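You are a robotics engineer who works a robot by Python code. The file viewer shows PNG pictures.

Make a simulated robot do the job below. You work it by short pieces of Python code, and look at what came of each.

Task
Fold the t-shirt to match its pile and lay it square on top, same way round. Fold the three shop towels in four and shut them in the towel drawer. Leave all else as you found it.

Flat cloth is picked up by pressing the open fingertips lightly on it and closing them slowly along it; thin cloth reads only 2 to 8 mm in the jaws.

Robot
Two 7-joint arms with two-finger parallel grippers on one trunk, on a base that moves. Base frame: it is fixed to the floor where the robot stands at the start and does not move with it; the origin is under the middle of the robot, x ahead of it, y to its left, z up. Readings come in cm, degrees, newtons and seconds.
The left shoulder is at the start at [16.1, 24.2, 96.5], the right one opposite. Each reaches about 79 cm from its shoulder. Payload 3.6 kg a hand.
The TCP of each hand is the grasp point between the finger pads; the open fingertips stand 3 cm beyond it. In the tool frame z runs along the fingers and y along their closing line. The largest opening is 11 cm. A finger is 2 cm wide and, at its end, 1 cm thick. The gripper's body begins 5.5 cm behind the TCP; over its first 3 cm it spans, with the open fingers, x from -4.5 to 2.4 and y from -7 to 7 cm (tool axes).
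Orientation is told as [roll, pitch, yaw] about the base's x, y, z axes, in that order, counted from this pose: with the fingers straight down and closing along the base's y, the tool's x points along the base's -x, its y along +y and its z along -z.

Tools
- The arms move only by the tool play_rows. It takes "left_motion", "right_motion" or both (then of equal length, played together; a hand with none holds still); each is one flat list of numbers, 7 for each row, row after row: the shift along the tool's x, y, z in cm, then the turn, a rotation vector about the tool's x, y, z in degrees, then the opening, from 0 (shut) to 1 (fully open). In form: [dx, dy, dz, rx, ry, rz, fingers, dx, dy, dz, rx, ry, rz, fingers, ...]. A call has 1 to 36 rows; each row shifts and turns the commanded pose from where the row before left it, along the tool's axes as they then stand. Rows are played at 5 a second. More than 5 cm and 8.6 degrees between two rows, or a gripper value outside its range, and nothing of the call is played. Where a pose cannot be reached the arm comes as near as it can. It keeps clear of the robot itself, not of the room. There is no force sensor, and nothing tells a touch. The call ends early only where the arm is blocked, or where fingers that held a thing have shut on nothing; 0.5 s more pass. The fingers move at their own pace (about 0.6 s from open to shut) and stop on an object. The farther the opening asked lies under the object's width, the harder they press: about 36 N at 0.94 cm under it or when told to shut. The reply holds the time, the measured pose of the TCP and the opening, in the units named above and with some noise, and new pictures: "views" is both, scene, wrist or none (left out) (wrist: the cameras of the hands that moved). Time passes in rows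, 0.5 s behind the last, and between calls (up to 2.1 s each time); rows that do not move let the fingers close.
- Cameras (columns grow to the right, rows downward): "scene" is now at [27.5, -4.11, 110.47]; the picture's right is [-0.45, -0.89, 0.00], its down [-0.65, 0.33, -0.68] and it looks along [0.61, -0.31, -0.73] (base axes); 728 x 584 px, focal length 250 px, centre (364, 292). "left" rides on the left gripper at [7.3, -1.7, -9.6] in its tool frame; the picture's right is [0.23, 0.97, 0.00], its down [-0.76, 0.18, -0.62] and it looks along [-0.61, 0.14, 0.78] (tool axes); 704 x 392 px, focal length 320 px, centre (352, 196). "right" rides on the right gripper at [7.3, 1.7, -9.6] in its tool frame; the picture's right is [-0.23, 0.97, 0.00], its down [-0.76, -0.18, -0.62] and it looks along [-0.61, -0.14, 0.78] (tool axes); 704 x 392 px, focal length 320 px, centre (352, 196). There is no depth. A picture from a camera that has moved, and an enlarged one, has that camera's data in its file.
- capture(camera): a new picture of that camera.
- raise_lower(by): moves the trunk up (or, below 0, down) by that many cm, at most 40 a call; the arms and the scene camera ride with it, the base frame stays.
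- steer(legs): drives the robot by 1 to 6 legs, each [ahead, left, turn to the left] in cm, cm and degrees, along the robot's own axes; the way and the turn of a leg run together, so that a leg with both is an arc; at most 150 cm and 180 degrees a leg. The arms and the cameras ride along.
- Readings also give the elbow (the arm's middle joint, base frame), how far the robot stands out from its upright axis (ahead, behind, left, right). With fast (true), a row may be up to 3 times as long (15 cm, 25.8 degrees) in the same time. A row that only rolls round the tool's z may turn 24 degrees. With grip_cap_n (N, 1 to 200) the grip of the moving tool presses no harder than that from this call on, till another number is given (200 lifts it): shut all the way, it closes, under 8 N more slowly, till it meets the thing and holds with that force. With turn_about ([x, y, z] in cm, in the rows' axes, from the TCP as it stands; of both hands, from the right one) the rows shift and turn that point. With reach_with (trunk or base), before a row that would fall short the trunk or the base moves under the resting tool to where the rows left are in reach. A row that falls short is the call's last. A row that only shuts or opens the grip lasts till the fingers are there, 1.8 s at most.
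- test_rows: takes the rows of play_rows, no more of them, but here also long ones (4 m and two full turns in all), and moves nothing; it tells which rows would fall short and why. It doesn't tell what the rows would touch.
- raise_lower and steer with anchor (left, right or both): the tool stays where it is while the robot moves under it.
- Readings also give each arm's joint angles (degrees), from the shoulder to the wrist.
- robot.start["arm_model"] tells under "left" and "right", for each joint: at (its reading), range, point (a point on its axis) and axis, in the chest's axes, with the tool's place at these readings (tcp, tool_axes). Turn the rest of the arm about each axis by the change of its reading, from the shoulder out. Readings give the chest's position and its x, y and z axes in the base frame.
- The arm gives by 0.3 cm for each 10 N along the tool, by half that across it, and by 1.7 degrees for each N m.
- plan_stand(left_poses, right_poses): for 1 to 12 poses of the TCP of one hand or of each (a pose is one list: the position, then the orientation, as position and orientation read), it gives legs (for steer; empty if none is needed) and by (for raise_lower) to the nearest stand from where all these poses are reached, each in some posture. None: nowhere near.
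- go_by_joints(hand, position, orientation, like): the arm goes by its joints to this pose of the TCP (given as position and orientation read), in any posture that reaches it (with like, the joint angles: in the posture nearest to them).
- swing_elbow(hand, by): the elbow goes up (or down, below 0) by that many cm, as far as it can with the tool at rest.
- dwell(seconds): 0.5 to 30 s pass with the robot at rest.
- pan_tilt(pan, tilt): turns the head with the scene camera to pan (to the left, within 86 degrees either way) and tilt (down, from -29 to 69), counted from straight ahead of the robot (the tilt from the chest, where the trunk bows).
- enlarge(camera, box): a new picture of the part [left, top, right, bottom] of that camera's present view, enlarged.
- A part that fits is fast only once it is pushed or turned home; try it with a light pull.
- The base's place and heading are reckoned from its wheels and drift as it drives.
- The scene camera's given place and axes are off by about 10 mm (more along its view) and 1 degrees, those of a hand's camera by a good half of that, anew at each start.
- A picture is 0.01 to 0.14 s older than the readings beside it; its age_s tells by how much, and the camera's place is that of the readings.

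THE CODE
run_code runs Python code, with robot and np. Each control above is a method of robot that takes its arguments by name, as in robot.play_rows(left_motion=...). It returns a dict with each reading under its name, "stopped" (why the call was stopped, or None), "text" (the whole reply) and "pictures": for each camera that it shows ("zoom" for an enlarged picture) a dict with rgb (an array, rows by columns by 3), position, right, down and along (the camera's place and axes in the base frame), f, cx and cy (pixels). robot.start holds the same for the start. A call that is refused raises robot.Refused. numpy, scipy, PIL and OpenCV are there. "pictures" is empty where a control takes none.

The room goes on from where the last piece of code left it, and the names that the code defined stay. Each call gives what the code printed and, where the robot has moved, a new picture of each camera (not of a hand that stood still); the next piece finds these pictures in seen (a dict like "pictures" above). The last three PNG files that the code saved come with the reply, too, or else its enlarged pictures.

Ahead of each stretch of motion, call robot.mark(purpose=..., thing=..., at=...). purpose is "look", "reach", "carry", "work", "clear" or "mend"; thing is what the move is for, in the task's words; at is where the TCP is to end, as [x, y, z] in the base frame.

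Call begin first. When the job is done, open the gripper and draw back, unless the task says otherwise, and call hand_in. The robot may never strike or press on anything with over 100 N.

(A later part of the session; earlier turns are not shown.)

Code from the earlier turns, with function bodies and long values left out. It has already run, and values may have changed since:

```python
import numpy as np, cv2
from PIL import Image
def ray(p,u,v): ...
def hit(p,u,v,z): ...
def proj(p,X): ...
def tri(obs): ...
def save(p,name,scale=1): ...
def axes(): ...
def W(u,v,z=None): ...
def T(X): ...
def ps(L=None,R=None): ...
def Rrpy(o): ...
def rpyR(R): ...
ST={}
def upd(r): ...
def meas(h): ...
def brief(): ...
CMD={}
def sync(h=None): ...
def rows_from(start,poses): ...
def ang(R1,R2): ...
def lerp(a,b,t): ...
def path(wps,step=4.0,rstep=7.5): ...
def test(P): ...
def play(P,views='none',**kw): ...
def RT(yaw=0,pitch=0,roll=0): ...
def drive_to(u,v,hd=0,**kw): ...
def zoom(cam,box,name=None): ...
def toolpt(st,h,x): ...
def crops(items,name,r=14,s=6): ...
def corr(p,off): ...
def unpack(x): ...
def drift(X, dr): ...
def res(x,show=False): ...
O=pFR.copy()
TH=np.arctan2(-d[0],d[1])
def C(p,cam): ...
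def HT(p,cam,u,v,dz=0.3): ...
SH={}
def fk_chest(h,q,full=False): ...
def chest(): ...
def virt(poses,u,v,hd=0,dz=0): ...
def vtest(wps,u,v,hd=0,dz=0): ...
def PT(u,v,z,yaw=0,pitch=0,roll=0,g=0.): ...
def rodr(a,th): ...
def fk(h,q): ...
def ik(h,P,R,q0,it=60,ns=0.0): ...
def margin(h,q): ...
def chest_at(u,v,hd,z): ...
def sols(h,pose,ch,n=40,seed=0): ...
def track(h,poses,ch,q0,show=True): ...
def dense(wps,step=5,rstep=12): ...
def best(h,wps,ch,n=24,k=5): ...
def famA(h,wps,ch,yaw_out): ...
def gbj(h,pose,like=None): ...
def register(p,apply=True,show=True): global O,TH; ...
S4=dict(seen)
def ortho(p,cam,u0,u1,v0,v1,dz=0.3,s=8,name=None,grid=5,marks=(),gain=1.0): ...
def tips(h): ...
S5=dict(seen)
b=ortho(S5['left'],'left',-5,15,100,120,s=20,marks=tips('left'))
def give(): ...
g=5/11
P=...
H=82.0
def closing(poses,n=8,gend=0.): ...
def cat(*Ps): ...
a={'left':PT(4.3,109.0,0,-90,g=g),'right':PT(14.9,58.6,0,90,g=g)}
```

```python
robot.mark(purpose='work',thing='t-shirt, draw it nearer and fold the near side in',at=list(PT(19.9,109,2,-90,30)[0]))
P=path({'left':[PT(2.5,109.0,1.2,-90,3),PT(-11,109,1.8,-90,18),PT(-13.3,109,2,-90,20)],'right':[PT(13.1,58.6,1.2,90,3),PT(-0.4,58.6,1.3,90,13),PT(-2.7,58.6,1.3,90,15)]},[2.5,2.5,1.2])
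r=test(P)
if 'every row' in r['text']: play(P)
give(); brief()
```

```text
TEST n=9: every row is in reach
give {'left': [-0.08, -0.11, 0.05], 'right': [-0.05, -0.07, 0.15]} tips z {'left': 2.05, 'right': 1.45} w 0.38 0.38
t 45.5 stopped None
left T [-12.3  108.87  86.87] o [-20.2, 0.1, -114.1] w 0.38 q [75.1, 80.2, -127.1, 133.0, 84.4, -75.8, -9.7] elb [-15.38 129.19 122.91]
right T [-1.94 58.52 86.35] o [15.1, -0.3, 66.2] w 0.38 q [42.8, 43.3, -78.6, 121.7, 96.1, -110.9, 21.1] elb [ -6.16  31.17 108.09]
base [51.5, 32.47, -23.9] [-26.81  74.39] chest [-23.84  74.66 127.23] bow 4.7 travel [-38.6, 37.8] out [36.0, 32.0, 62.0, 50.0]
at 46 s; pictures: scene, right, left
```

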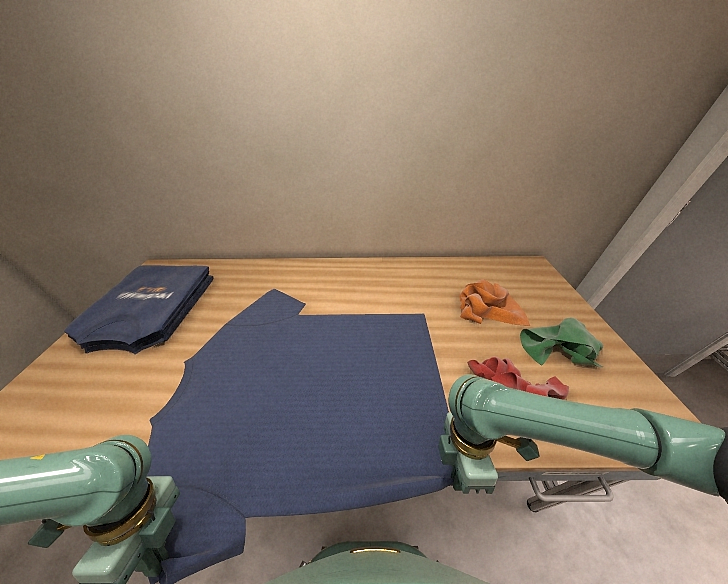

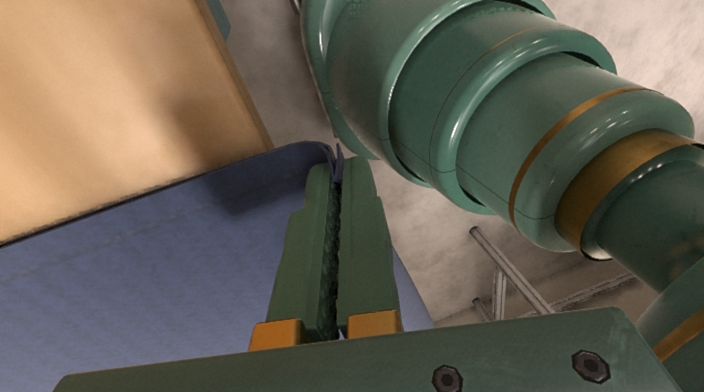

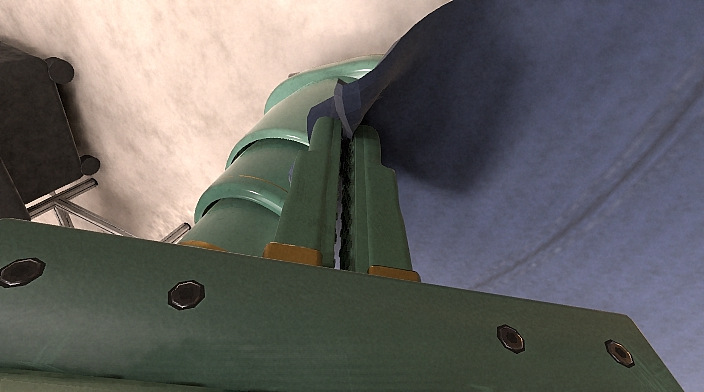

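```python
s=seen['scene']
m={n:HT(s,'scene',u,v) for n,(u,v) in dict(hF=(425,314),aF=(300,315),sF1=(275,289),nF=(184,361),nN=(150,419)).items()}
for n in m: print(n,m[n],m[n]-SH[n])
ortho(s,'scene',-15,65,45,140,s=8,name='o.png');
```

```text
hF [41.93 56.32 82.3 ] [-19.85  -0.34   0.42]
aF [42.06 97.11 82.3 ] [-20.08  -1.     0.42]
sF1 [ 55.07 108.72  82.3 ] [-20.17  -0.57   0.42]
nF [ 25.17 126.24  82.3 ] [-19.85  -0.79   0.42]
nN [  9.78 125.98  82.3 ] [-19.83  -1.09   0.42]
at 46 s; pictures: o.png
```

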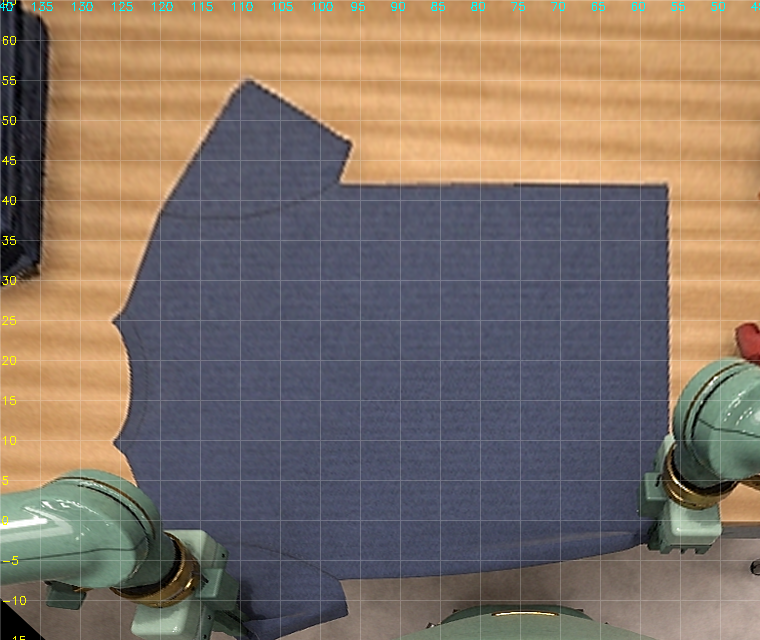

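```python
def arc(uf,u0,u1,z0,z1,hh,v,yaw,p0,p1,n=12):
    out=[]
    for i in range(1,n+1):
        t=i/n; a=np.pi*t; c=np.cos(a)
        u=uf+(u0-uf)*c if c>0 else uf-(u1-uf)*c
        zb=z0 if c>0 else z1
        out.append(PT(u,v,zb+(hh-zb)*np.sin(a),yaw,p0+(p1-p0)*t))
    return out
P={'left':arc(3.9,-13.3,20.0,2,2.2,15,109,-90,20,30,14),'right':arc(3.9,-2.7,9.3,1.3,2.3,6.2,58.6,90,15,45,14)}
r=test(P)
if 'every row' in r['text']: play(P)
give(); brief()
ortho(seen['scene'],'scene',-15,65,45,140,s=8,name='o.png',gain=1.4);
```

```text
TEST n=14: every row is in reach
give {'left': [-0.01, -0.22, 0.06], 'right': [-0.01, -0.02, 0.07]} tips z {'left': 2.27, 'right': 2.36} w 0.35 0.35
t 49.0 stopped None
left T [ 21.58 108.79  86.86] o [-30.4, 0.0, -114.2] w 0.35 q [73.9, 26.3, -101.7, 35.3, 138.2, -113.4, -44.4] elb [  5.24 110.13 116.2 ]
right T [11.42 58.58 86.49] o [44.8, -0.2, 66.1] w 0.35 q [60.2, 20.7, -81.3, 61.6, 142.1, -133.3, 1.0] elb [  3.33  42.17 110.39]
base [51.5, 32.47, -23.9] [-26.81  74.39] chest [-23.78  74.66 127.24] bow 4.7 travel [-38.6, 37.8] out [64.0, 32.0, 44.0, 40.0]
at 49 s; pictures: scene, right, left, o.png
```

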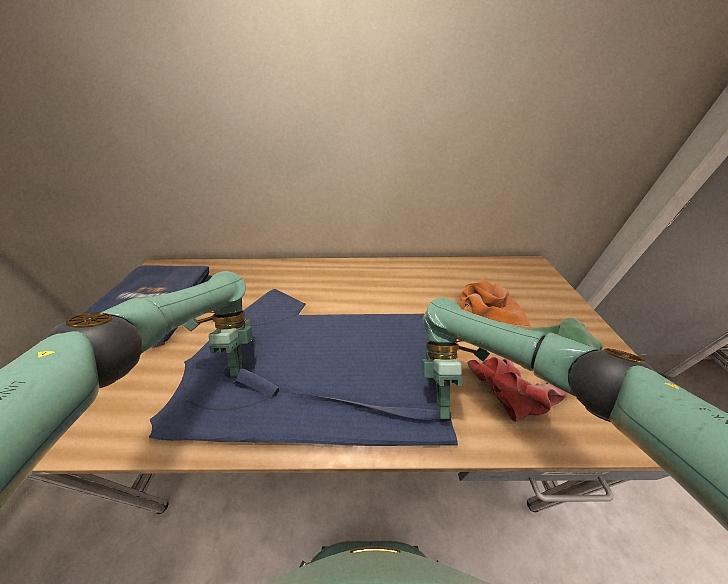

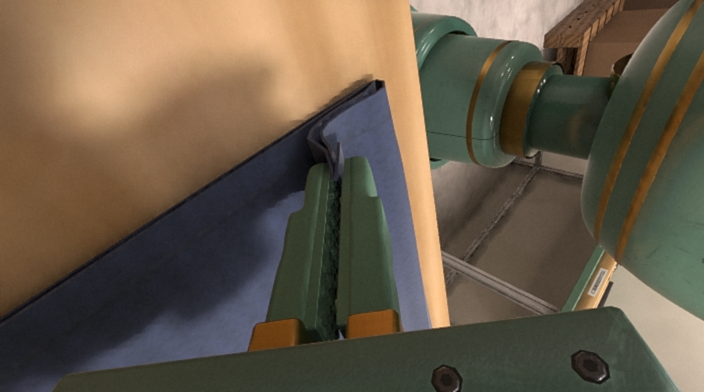

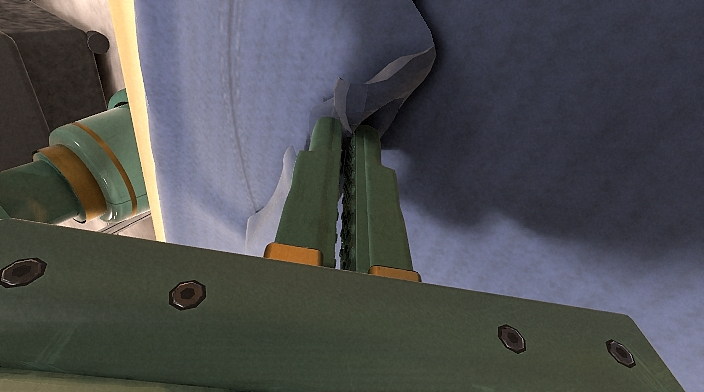

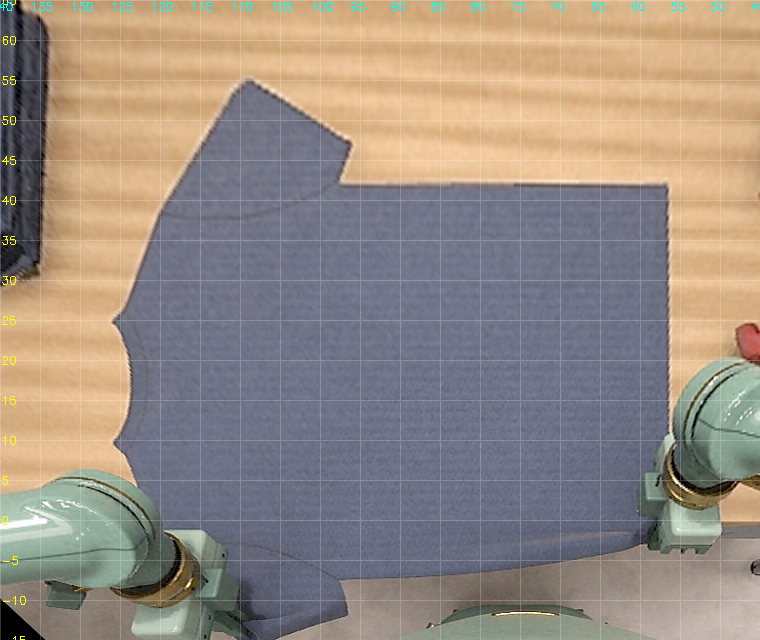

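```python
def snap(cam): return robot.capture(camera=cam)['pictures'][cam]
def boxT(u0,u1,v0,v1,cam='scene',p=None,dz=0):
    p=p or snap(cam); uv=proj(C(p,cam),np.array([W(u,v,H+dz) for u in(u0,u1) for v in(v0,v1)]))
    h,w=p['rgb'].shape[:2]; lo=np.maximum(uv.min(0),0); hi=np.minimum(uv.max(0),[w,h]); return [lo[0],lo[1],hi[0],hi[1]]
def look(u0,u1,v0,v1,name='o.png',s=None,dz=0.4,gain=1.4,raw=None,grid=5,marks=()):
    z=zoom('scene',boxT(u0,u1,v0,v1)); s=s or min(1000/(v1-v0),800/(u1-u0))
    ortho(z,'scene',u0,u1,v0,v1,dz=dz,s=s,name=name,gain=gain,grid=grid,marks=marks)
    if raw: Image.fromarray((255*(z['rgb']/255.)**(1/gain)).astype(np.uint8)).save(raw)
    return z
z=look(-2,45,50,132,raw='raw.png')
```

```text
at 49 s; pictures: o.png, raw.png
```

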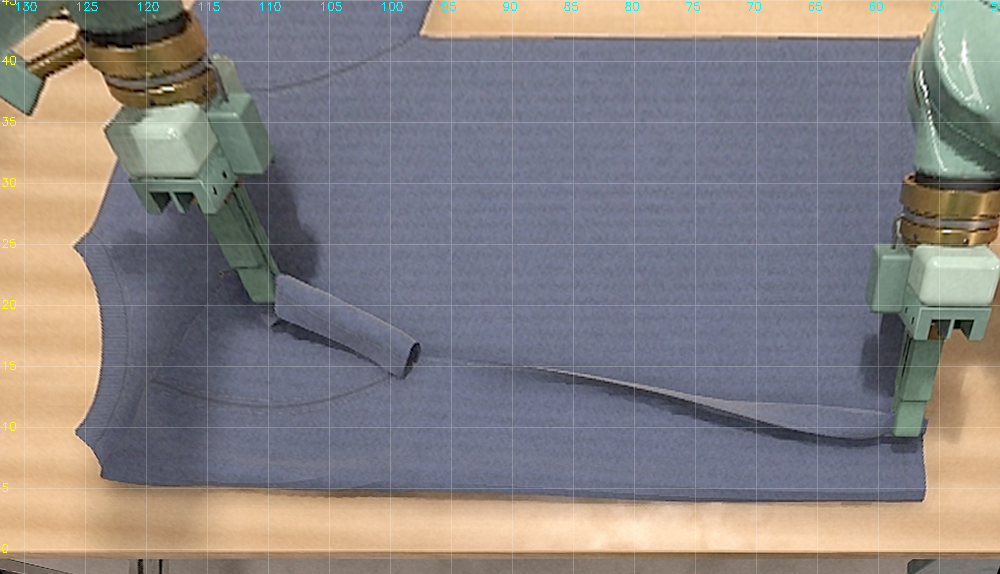

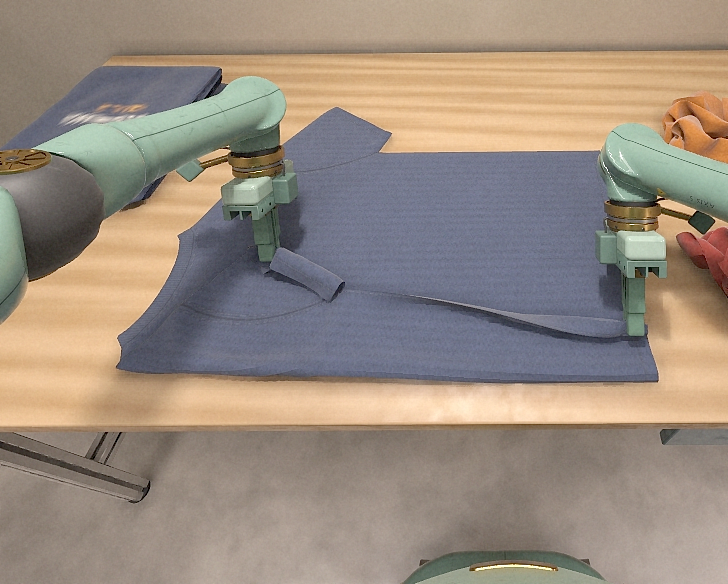

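```python
robot.mark(purpose='clear',thing='t-shirt, near side',at=list(PT(33,109,12)[0]))
gl,gr=3/11,2.5/11
P=path({'left':[PT(19.3,109,2.2,-90,28,g=gl),PT(20,109,2.2,-90,26,g=gl),PT(24,109,1.9,-90,14,g=gl),PT(29,109,1.9,-90,3,g=gl),PT(32,109,10,-90,0,g=5/11)],
        'right':[PT(9.4,58.6,2.6,90,43,g=gr),PT(10,58.6,2.5,90,38,g=gr),PT(13,58.6,1.9,90,20,g=gr),PT(17.5,58.6,1.6,90,5,g=gr),PT(22,58.6,10,90,0,g=5/11)]},[2,2,2,2,4])
r=test(P)
if 'every row' in r['text']: play(P)
give()
z=look(-2,58,50,132,raw='raw.png')
```

```text
TEST n=11: every row is in reach
give {'left': [0.01, -0.16, -0.01], 'right': [-0.01, -0.08, 0.01]} tips z {'left': 9.99, 'right': 10.01} w 4.96 5.05
at 52 s; pictures: scene, right, left, o.png, raw.png
```

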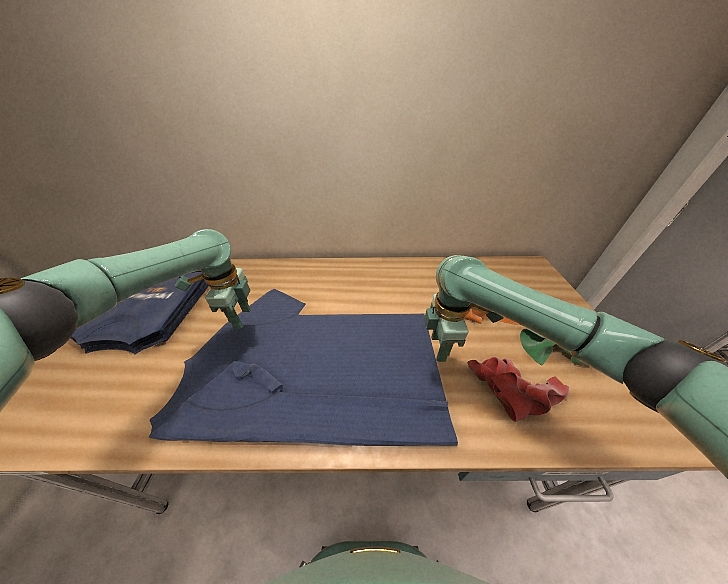

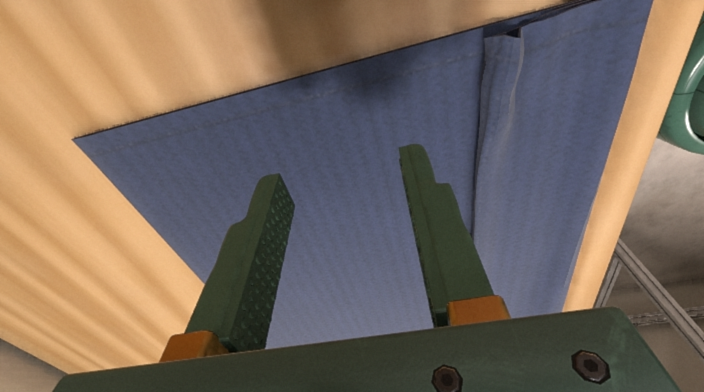

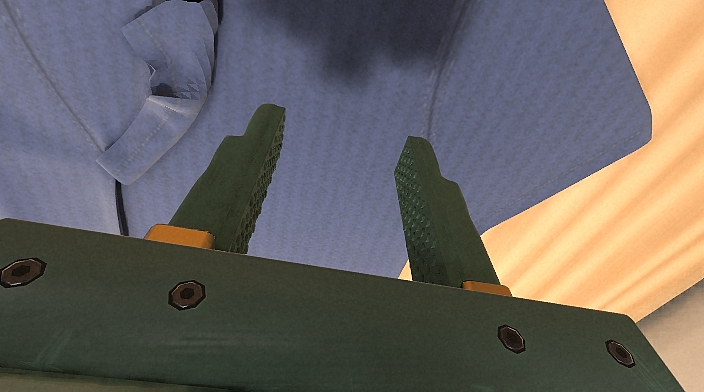

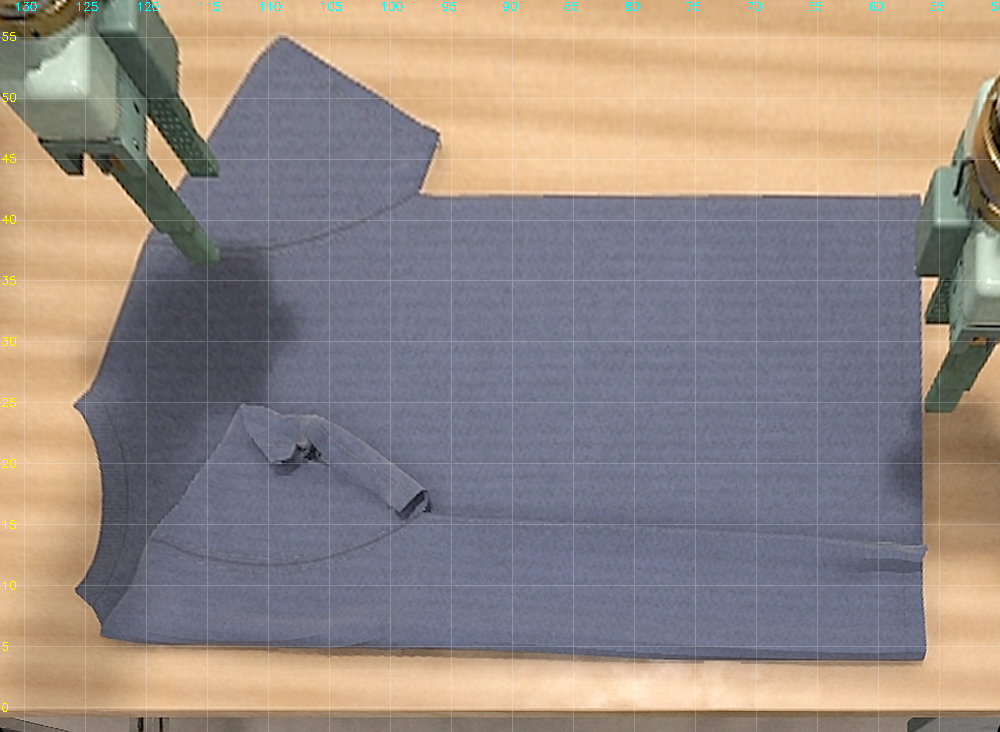

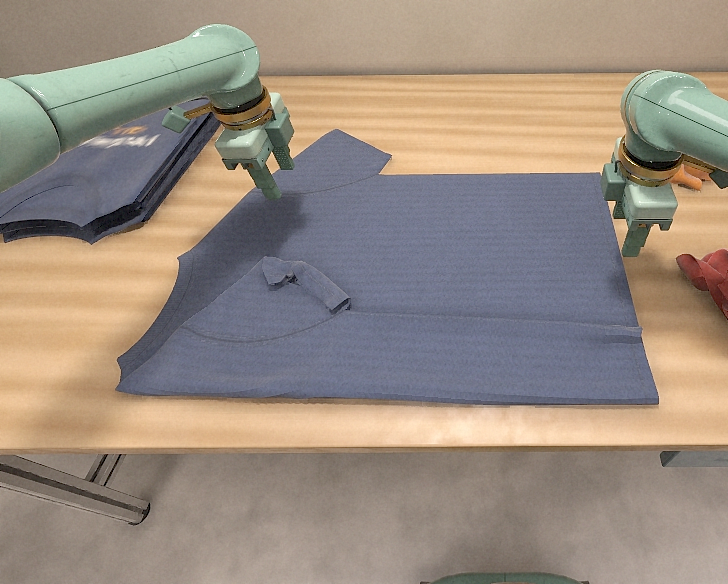

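```python
def pl6(p): return [float(x) for x in p[0]]+[float(x) for x in rpyR(p[1])]
def stand_for(L=None,R=None):
    r=ps([pl6(p) for p in L] if L else None,[pl6(p) for p in R] if R else None)
    if r and r.get('legs') is not None:
        x,y,h=ST['robot x, y, heading']
        for a,l,t in r['legs']:
            hr=np.radians(h); x+=a*np.cos(hr)-l*np.sin(hr); y+=a*np.sin(hr)+l*np.cos(hr); h+=t
        print('  -> stand',T([x,y]),'hd',round(h-np.degrees(TH),1),'chest z',ST['chest position'][2]+r['by'])
for u in (46,49,51,53,55,58,61):
    print(u); stand_for([PT(u,108.7,0,-90)],[PT(39.8,58.4,0,90)])
```

```text
46
legs: [[15.0, 7.5, 0.0]]
by: -10.0
  -> stand [-11.82  81.91] hd 0.1 chest z 117.23
49
legs: [[15.0, 7.5, 0.0], [0.0, 0.0, -15.0]]
by: -10.0
  -> stand [-11.82  81.91] hd -14.9 chest z 117.23
51
legs: [[15.0, 7.5, 0.0], [0.0, 0.0, -15.0]]
by: -10.0
  -> stand [-11.82  81.91] hd -14.9 chest z 117.23
53
legs: [[15.0, 7.5, 0.0], [0.0, 0.0, -15.0]]
by: -10.0
  -> stand [-11.82  81.91] hd -14.9 chest z 117.23
55
legs: [[15.0, 7.5, 0.0], [0.0, 0.0, -15.0]]
by: -10.0
  -> stand [-11.82  81.91] hd -14.9 chest z 117.23
58
legs: None
by: None
61
legs: None
by: None
at 52 s; pictures: scene
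```

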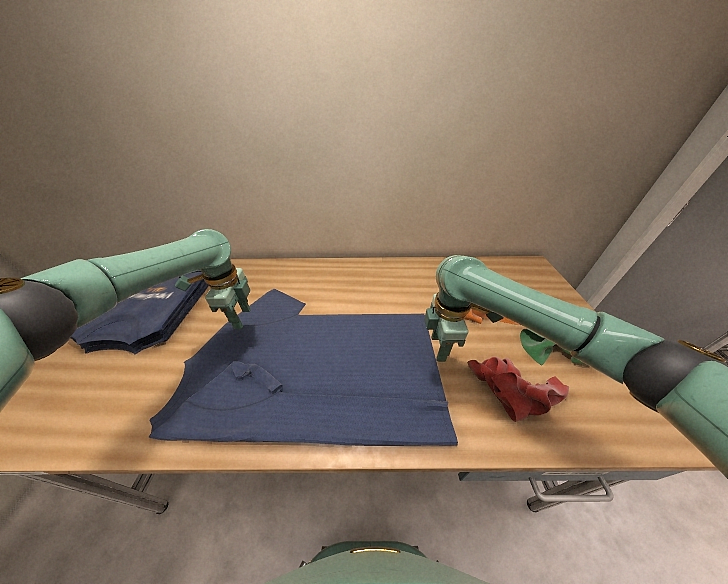

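```python
def trk(h,wps,ch,q0=None):
    cp,cR=ch; D=dense(wps,6,15); q=np.array(ST[h+'_joint angles'] if q0 is None else q0)
    q,e=ik(h,cR.T@(D[0][0]-cp),cR.T@D[0][1],q,ns=0.2)
    return track(h,D,ch,q,False)[0]
def farfold(le,re,roll=0):
    L=[PT(52.6,108.7,0,-90)]+arc(30.9,52.6,13,1,2.2,16,108.7,-90,0,le,6)
    R=[PT(40,58.4,0,90)]+arc(30.9,40,25,1,2.3,6,58.4,90,0,re,6)
    return L,R
out=[]
for le in (0,-20):
    L,R=farfold(le,-35)
    for z in (112,117,122):
        for hd in (0,-15,-25):
            for bv in (70,77,84):
                for bu in (-11,-15):
                    ch=chest_at(bu,bv,hd,z); out.append((round(min(trk('left',L,ch),99),1),round(trk('right',R,ch),1),le,z,hd,bv,bu))
out.sort(key=lambda a:-min(a[0],a[1]))
for o in out[:12]: print(o)
```

```text
(np.float64(3.6), np.float64(11.5), 0, 122, -15, 70, -15)
(np.float64(-0.8), np.float64(8.4), 0, 122, 0, 70, -11)
(np.float64(-1.3), np.float64(17.2), 0, 117, -15, 70, -15)
(np.float64(-1.7), np.float64(5.1), 0, 117, 0, 70, -15)
(np.float64(-1.7), np.float64(1.7), 0, 122, -25, 70, -11)
(np.float64(-2.1), np.float64(19.0), 0, 122, -15, 70, -11)
(np.float64(-2.1), np.float64(-2.5), 0, 112, 0, 70, -15)
(np.float64(-2.6), np.float64(-1.0), 0, 117, 0, 70, -11)
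(np.float64(-2.7), np.float64(-0.9), 0, 117, 0, 77, -15)
(np.float64(-3.1), np.float64(3.3), 0, 122, 0, 77, -11)
(np.float64(-3.3), np.float64(9.6), 0, 122, 0, 77, -15)
(np.float64(-3.5), np.float64(8.7), 0, 117, -25, 70, -11)
at 52 s; pictures: none, as the robot has not moved
```

```python
out=[]
def farfold(le,re,n=8):
    L=[PT(52.6,108.7,0,-90)]+arc(30.9,52.6,13,1,2.2,16.5,108.7,-90,0,le,n)
    R=[PT(40,58.4,0,90)]+arc(30.9,40,25,1,2.3,6,58.4,90,0,re,n)
    return L,R
L,R=farfold(-35,-40)
for z in (117,122):
  for k in (3,4):
    print('z',z,'split',k,T(L[k][0]))
    for hd,bv,bu in ((-15,72,-12),(-15,78,-12),(-15,72,-14),(-8,78,-11)):
        ch=chest_at(bu,bv,hd,z); print('  A',(bu,bv,hd),round(trk('left',L[:k+1],ch),1),round(trk('right',R[:k+1],ch),1))
    for hd,bv,bu in ((0,72,-26),(0,72,-30),(0,72,-34),(0,80,-30),(0,80,-34),(-15,72,-32),(-15,72,-36),(-15,72,-40)):
        ch=chest_at(bu,bv,hd,z); print('  B',(bu,bv,hd),round(trk('left',L[k:],ch),1),round(trk('right',R[k:],ch),1))
```

```text
z 117 split 3 [ 38.52 108.7  100.24]
  A (-12, 72, -15) 24.1 27.3
  A (-12, 78, -15) 19.0 35.0
  A (-14, 72, -15) 28.4 23.8
  A (-11, 78, -8) 21.7 25.2
  B (-26, 72, 0) 2.1 20.8
  B (-30, 72, 0) 9.2 28.8
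  B (-34, 72, 0) -104.1 36.4
  B (-30, 80, 0) 3.8 25.3
  B (-34, 80, 0) 11.7 34.2
  B (-32, 72, -15) 5.7 5.1
  B (-36, 72, -15) 12.5 -5.9
  B (-40, 72, -15) -87.1 -134.3
z 117 split 4 [ 30.   108.7  101.36]
  A (-12, 72, -15) 5.4 26.4
  A (-12, 78, -15) -1.3 22.8
  A (-14, 72, -15) 8.9 23.8
  A (-11, 78, -8) 1.0 13.7
  B (-26, 72, 0) 2.1 20.8
  B (-30, 72, 0) 9.2 28.8
  B (-34, 72, 0) 16.6 37.5
  B (-30, 80, 0) 3.8 25.3
  B (-34, 80, 0) 11.7 34.2
  B (-32, 72, -15) 5.7 21.7
  B (-36, 72, -15) 12.5 11.9
  B (-40, 72, -15) 19.7 -5.1
z 122 split 3 [ 38.52 108.7  100.24]
  A (-12, 72, -15) 27.6 22.5
  A (-12, 78, -15) 22.8 30.3
  A (-14, 72, -15) 32.0 17.9
  A (-11, 78, -8) 25.9 32.8
  B (-26, 72, 0) 9.5 30.5
  B (-30, 72, 0) 16.5 38.6
  B (-34, 72, 0) -2.3 29.9
  B (-30, 80, 0) 11.6 35.3
  B (-34, 80, 0) -1.3 39.8
  B (-32, 72, -15) 12.2 -89.0
  B (-36, 72, -15) 19.0 -86.8
  B (-40, 72, -15) -2.9 -93.2
z 122 split 4 [ 30.   108.7  101.36]
  A (-12, 72, -15) 7.8 22.5
  A (-12, 78, -15) 2.0 30.2
  A (-14, 72, -15) 11.5 17.9
  A (-11, 78, -8) 4.4 21.2
  B (-26, 72, 0) 9.5 30.5
  B (-30, 72, 0) 16.5 38.6
  B (-34, 72, 0) 24.3 40.5
  B (-30, 80, 0) 11.6 35.3
  B (-34, 80, 0) 19.6 44.4
  B (-32, 72, -15) 12.2 16.9
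  B (-36, 72, -15) 19.0 -3.6
  B (-40, 72, -15) 26.6 -82.0
at 52 s; pictures: none, as the robot has not moved
```

```python
robot.mark(purpose='reach',thing='t-shirt, far sleeve and hem corner',at=list(PT(52.6,108.7,4)[0]))
r=drive_to(-13.5,76,-13); print(r['stopped'])
r=upd(robot.raise_lower(by=-7,anchor='both')); sync()
s=snap('scene'); register(s); brief()
z=look(-2,62,50,132,raw='raw.png')
```

```text
None
reg [ 0.09  0.63 -0.16] {'F': (21, 0.04), 'B': (63, -0.01), 'R': (11, -0.13)}
t 55.9 stopped None
left T [51.34 95.81 95.07] o [-0.2, -0.1, -127.2] w 4.96 q [96.4, 42.1, -100.6, 66.1, 122.7, -95.1, -37.9] elb [ 26.81 110.29 119.28]
right T [30.44 48.9  95.03] o [0.1, 0.0, 53.2] w 5.05 q [73.8, 34.3, -69.3, 99.4, 114.7, -123.6, 12.9] elb [  9.02  29.75 110.3 ]
base [64.09, 28.7, -37.1] [-13.84  75.3 ] chest [ -8.91  74.33 120.54] bow 7.6 travel [-31.6, 44.7] out [65.0, 32.0, 50.0, 47.0]
at 56 s; pictures: scene, right, left, o.png, raw.png
```

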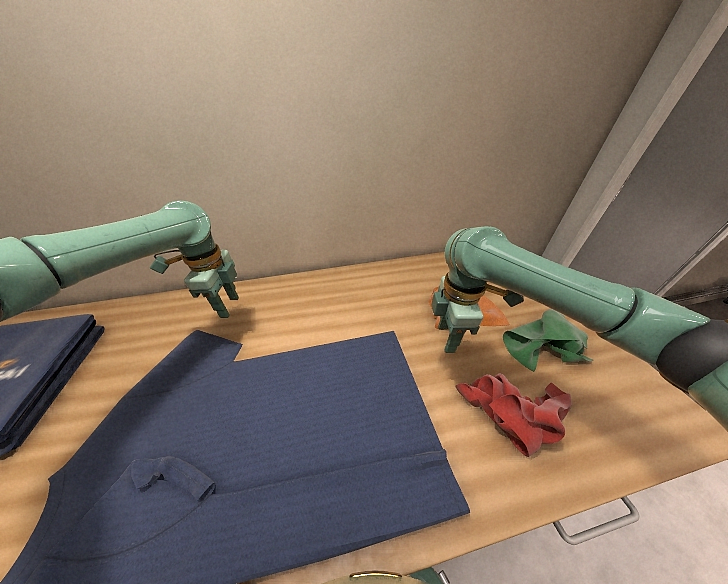

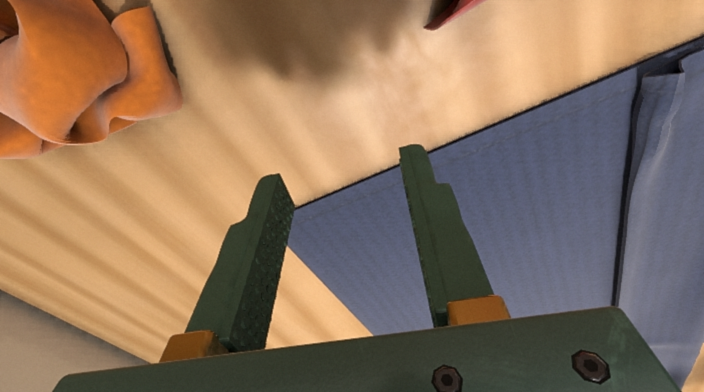

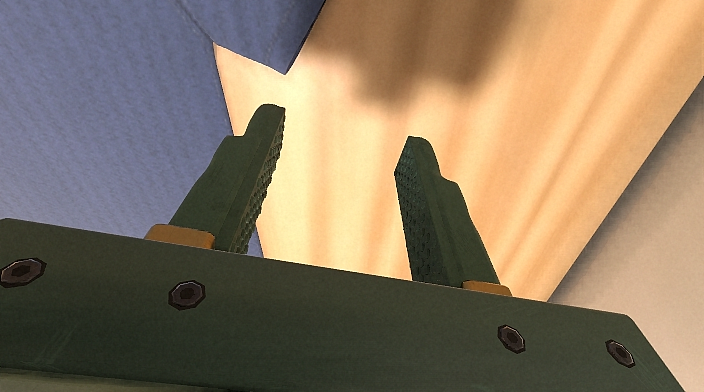

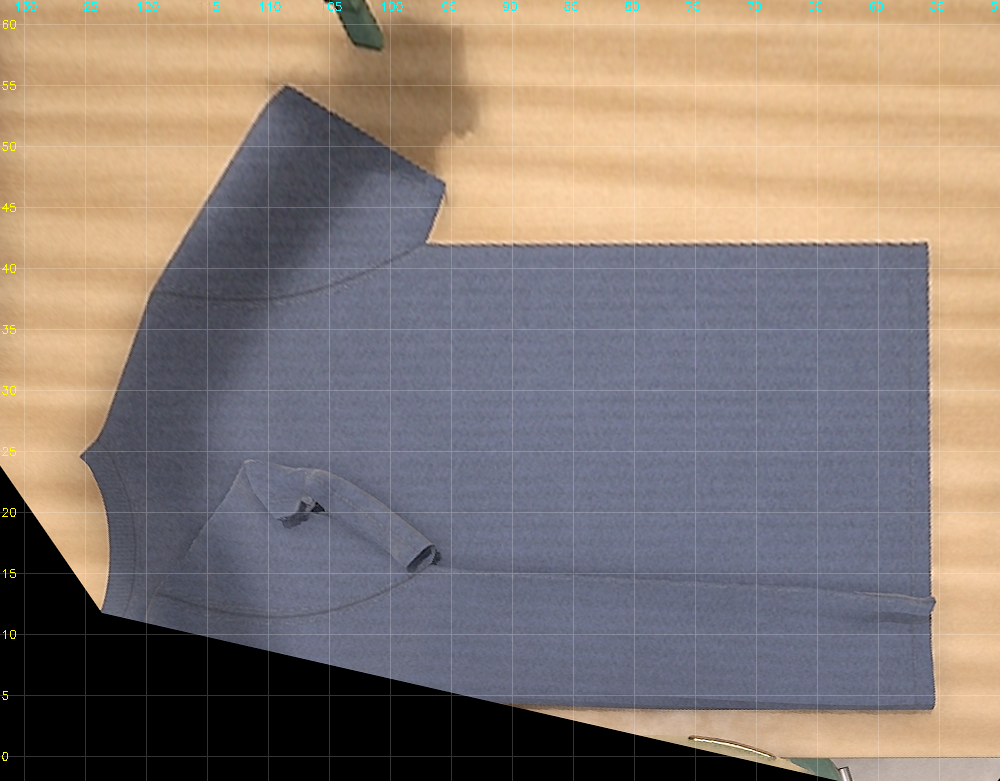

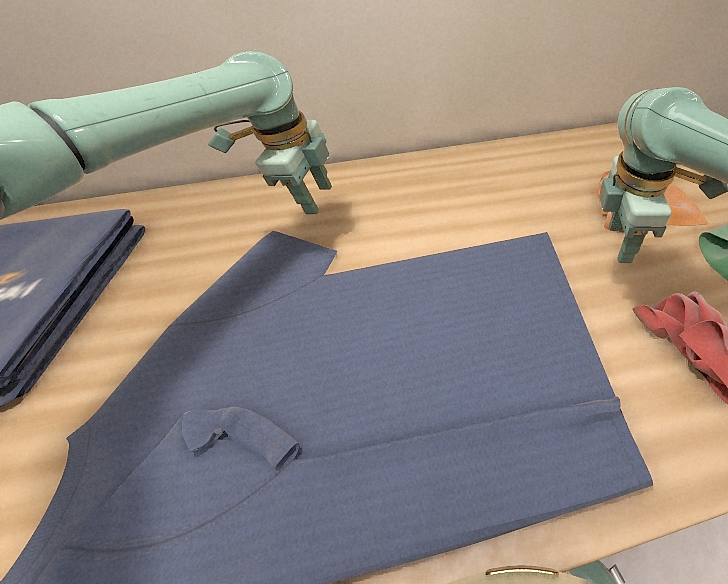

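```python
def pinch_rows(u,v,z,yaw,w,du,dv,n=8,pitch=0,roll=0):
    """close from opening w while the centre shifts by (du,dv)"""
    return [PT(u+du*(i+1)/n,v+dv*(i+1)/n,z,yaw,pitch,roll,g=w/11*(1-(i+1)/n)) for i in range(n)]+[PT(u+du,v+dv,z,yaw,pitch,roll,g=0)]
g=4.8/11
P=path({'left':[PT(52.5,108.2,3,-90,g=g),PT(52.5,108.2,0.6,-90,g=g),PT(52.5,108.2,-0.05,-90,g=g)],'right':[PT(40.0,58,3,90,g=g),PT(40.0,58,0.6,90,g=g),PT(40.0,58,-0.05,90,g=g)]},[4,1.3,.7])
r=test(P)
if 'every row' in r['text']: play(P)
give()
```

```text
TEST n=7: every row is in reach
give {'left': [-0.04, -0.07, 0.16], 'right': [-0.02, 0.04, 0.3]} tips z {'left': 0.11, 'right': 0.25} w 4.67 4.73
at 58 s; pictures: scene, right, left
```

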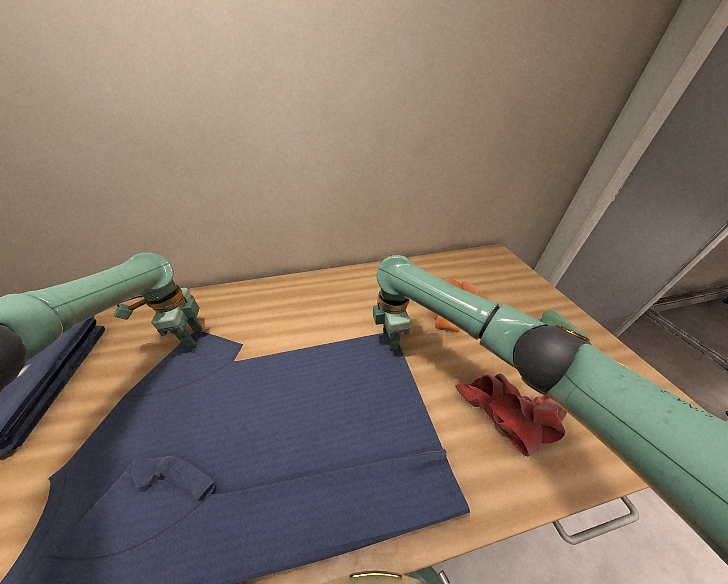

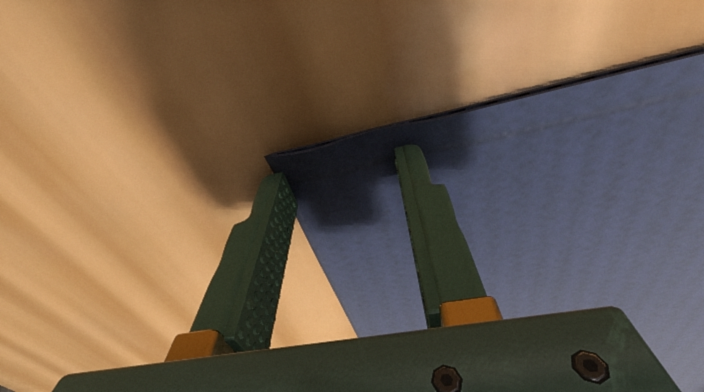

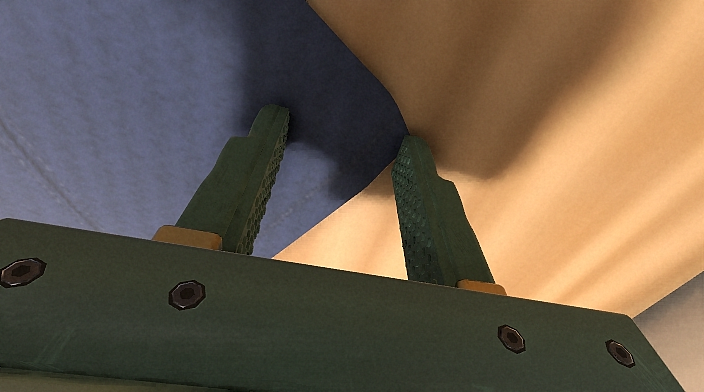

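```python
robot.mark(purpose='work',thing='t-shirt, fold the far side in',at=list(PT(13,108.2,2.2,-90,-35)[0]))
P={'left':pinch_rows(52.5,108.2,-0.05,-90,4.7,-2.2,0),'right':pinch_rows(40.0,58,-0.05,90,4.7,-2.2,0)}
play(P); give()
zoom('right',[220,80,500,236],'zr.png'); zoom('left',[200,40,480,196],'zl.png');
```

```text
give {'left': [0.03, -0.01, 0.16], 'right': [0.1, 0.04, 0.34]} tips z {'left': 0.11, 'right': 0.29} w 0.35 0.41
at 60 s; pictures: scene, right, left, zr.png, zl.png
```

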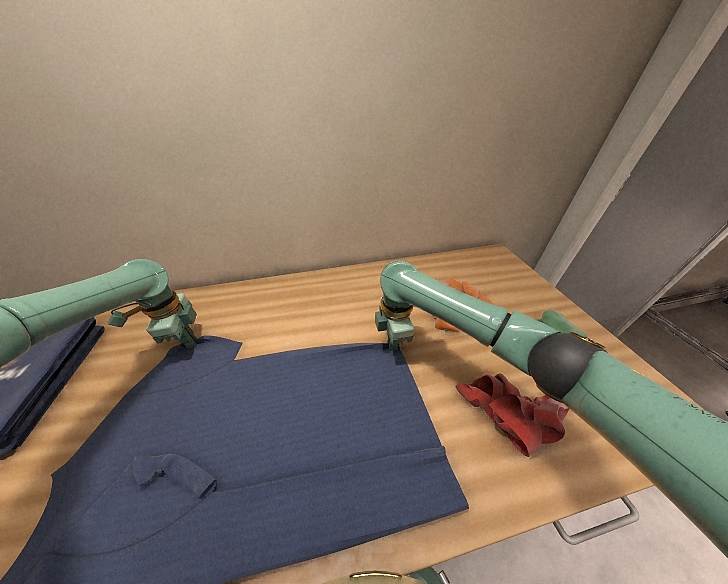

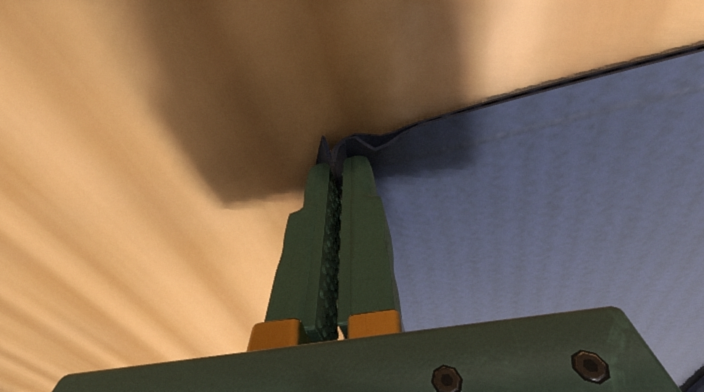

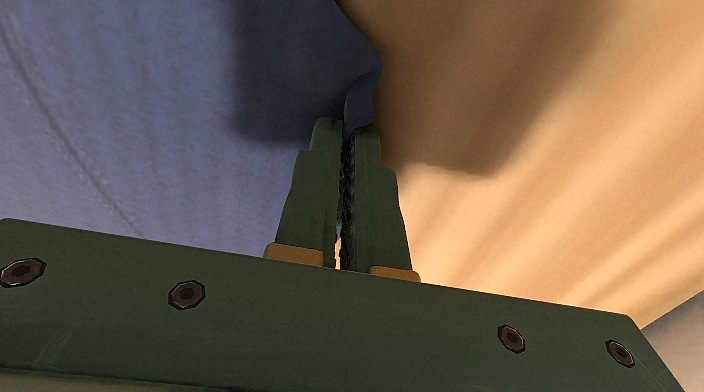

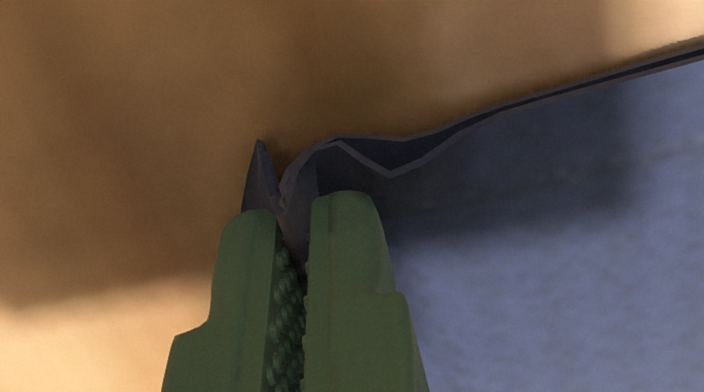

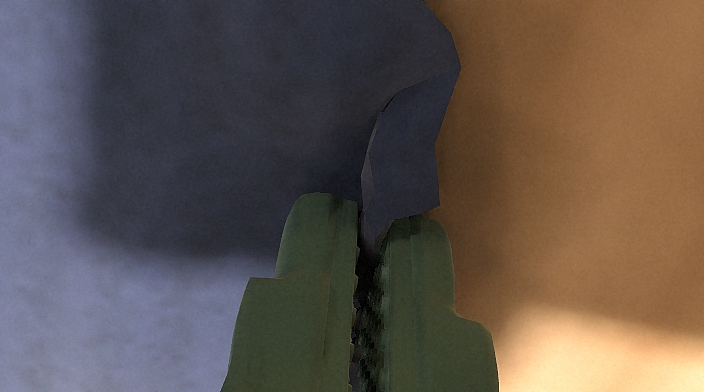

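```python
AL=arc(31.3,50.3,15.0,0.8,2.3,16.3,108.2,-90,0,-38,14); AR=arc(31.3,37.8,25.8,0.8,2.3,6.0,58,90,0,-45,14)
P={'left':AL[:6],'right':AR[:6]}
r=test(P)
if 'every row' in r['text']:
    play(P); give()
    keep=dict(CMD)
    r=drive_to(-30,77,0,anchor='both'); print(r['stopped'])
    s=snap('scene'); register(s); brief()
    print({h:meas(h)[0]-keep[h][0] for h in keep})
    z=look(-2,62,50,132,raw='raw.png')
```

```text
TEST n=6: every row is in reach
give {'left': [-0.05, -0.1, 0.01], 'right': [-0.03, 0.04, 0.05]} tips z {'left': 15.92, 'right': 5.92} w 0.35 0.41
None
reg [-0.25  0.17  0.32] {'F': (63, 0.02), 'B': (62, -0.02), 'R': (26, 0.06), 'L': (6, -0.94)}
t 65.4 stopped None
left T [ 35.22 108.21 100.77] o [16.2, 0.1, -113.9] w 0.35 q [99.4, 40.1, -95.0, 68.8, 109.7, -86.4, -35.0] elb [  3.25 119.37 120.48]
right T [32.23 58.1  90.72] o [-19.4, -0.2, 66.2] w 0.41 q [67.5, 28.7, -61.8, 79.5, 79.0, -98.5, -17.0] elb [  3.    40.47 106.79]
base [50.51, 36.69, -23.8] [-29.29  77.23] chest [-24.41  77.29 120.25] bow 7.7 travel [-31.6, 44.7] out [68.0, 30.0, 49.0, 45.0]
{'left': array([ 0.21,  0.09, -0.02]), 'right': array([0.44, 0.07, 0.02])}
at 66 s; pictures: scene, right, left, o.png, raw.png
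```

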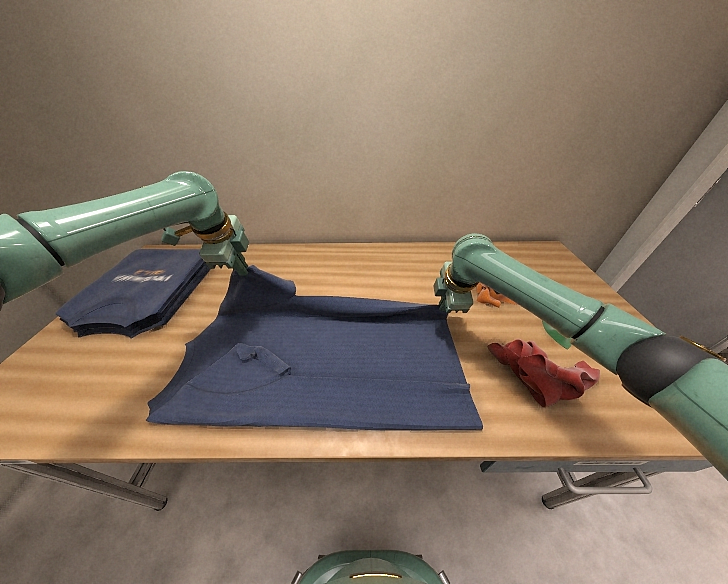

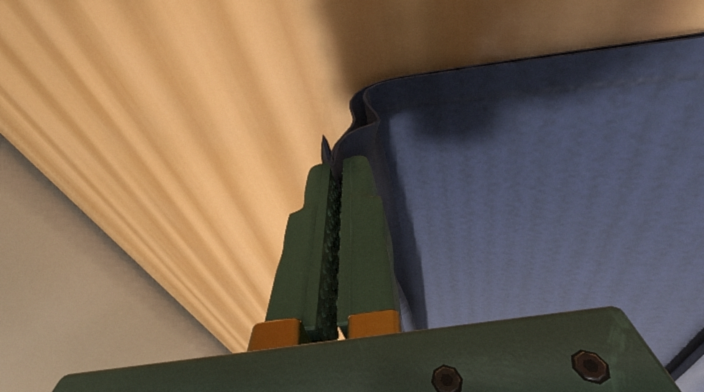

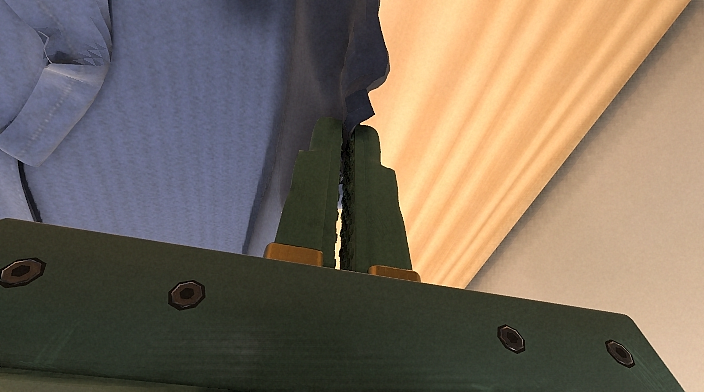

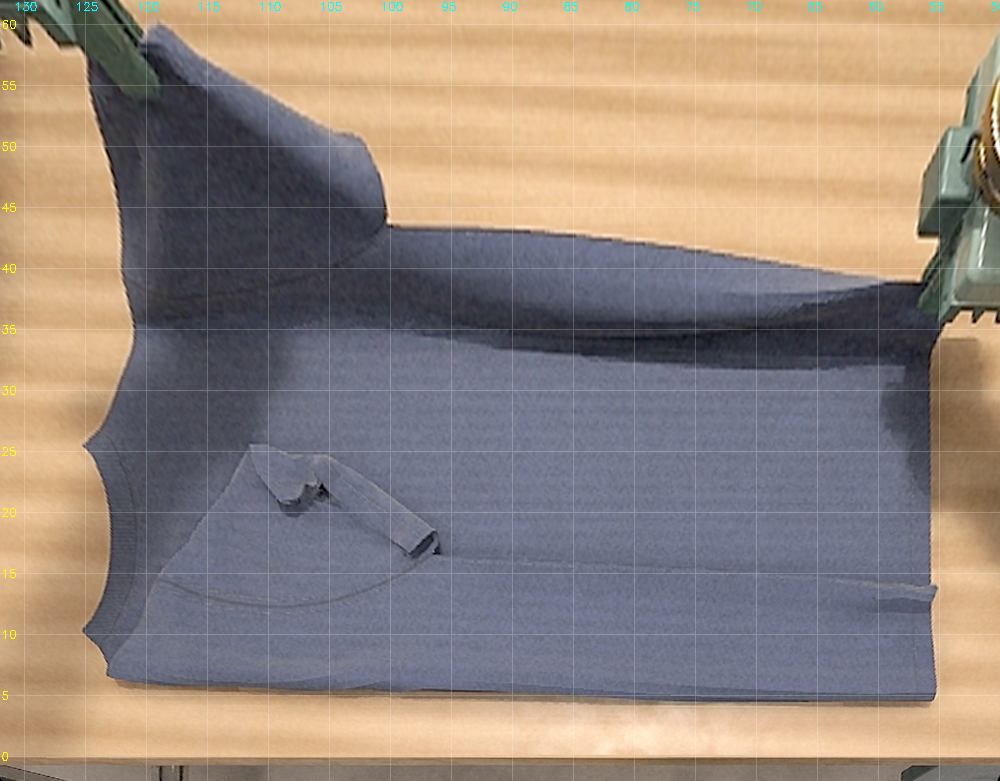

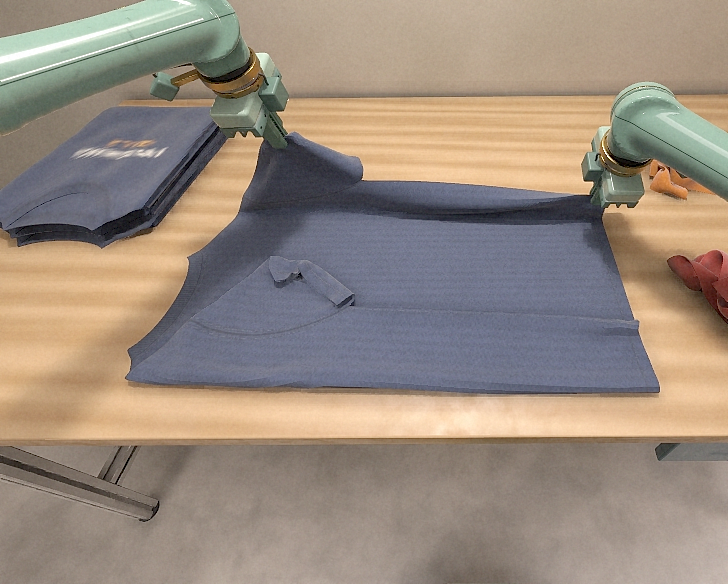

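```python
AL=arc(31.8,50.3,15.6,0.8,2.5,16.3,108.2,-90,0,-38,14); AR=arc(31.7,37.8,26.2,0.8,2.3,6.0,58,90,0,-45,14)
P={'left':AL[6:],'right':AR[6:]}
r=test(P)
if 'every row' in r['text']:
    play(P); give()
    z=look(-2,45,50,132,raw='raw.png')
```

```text
TEST n=8: every row is in reach
give {'left': [-0.03, -0.02, 0.01], 'right': [0.05, 0.03, 0.04]} tips z {'left': 2.5, 'right': 2.33} w 0.35 0.38
at 68 s; pictures: scene, right, left, o.png, raw.png
```

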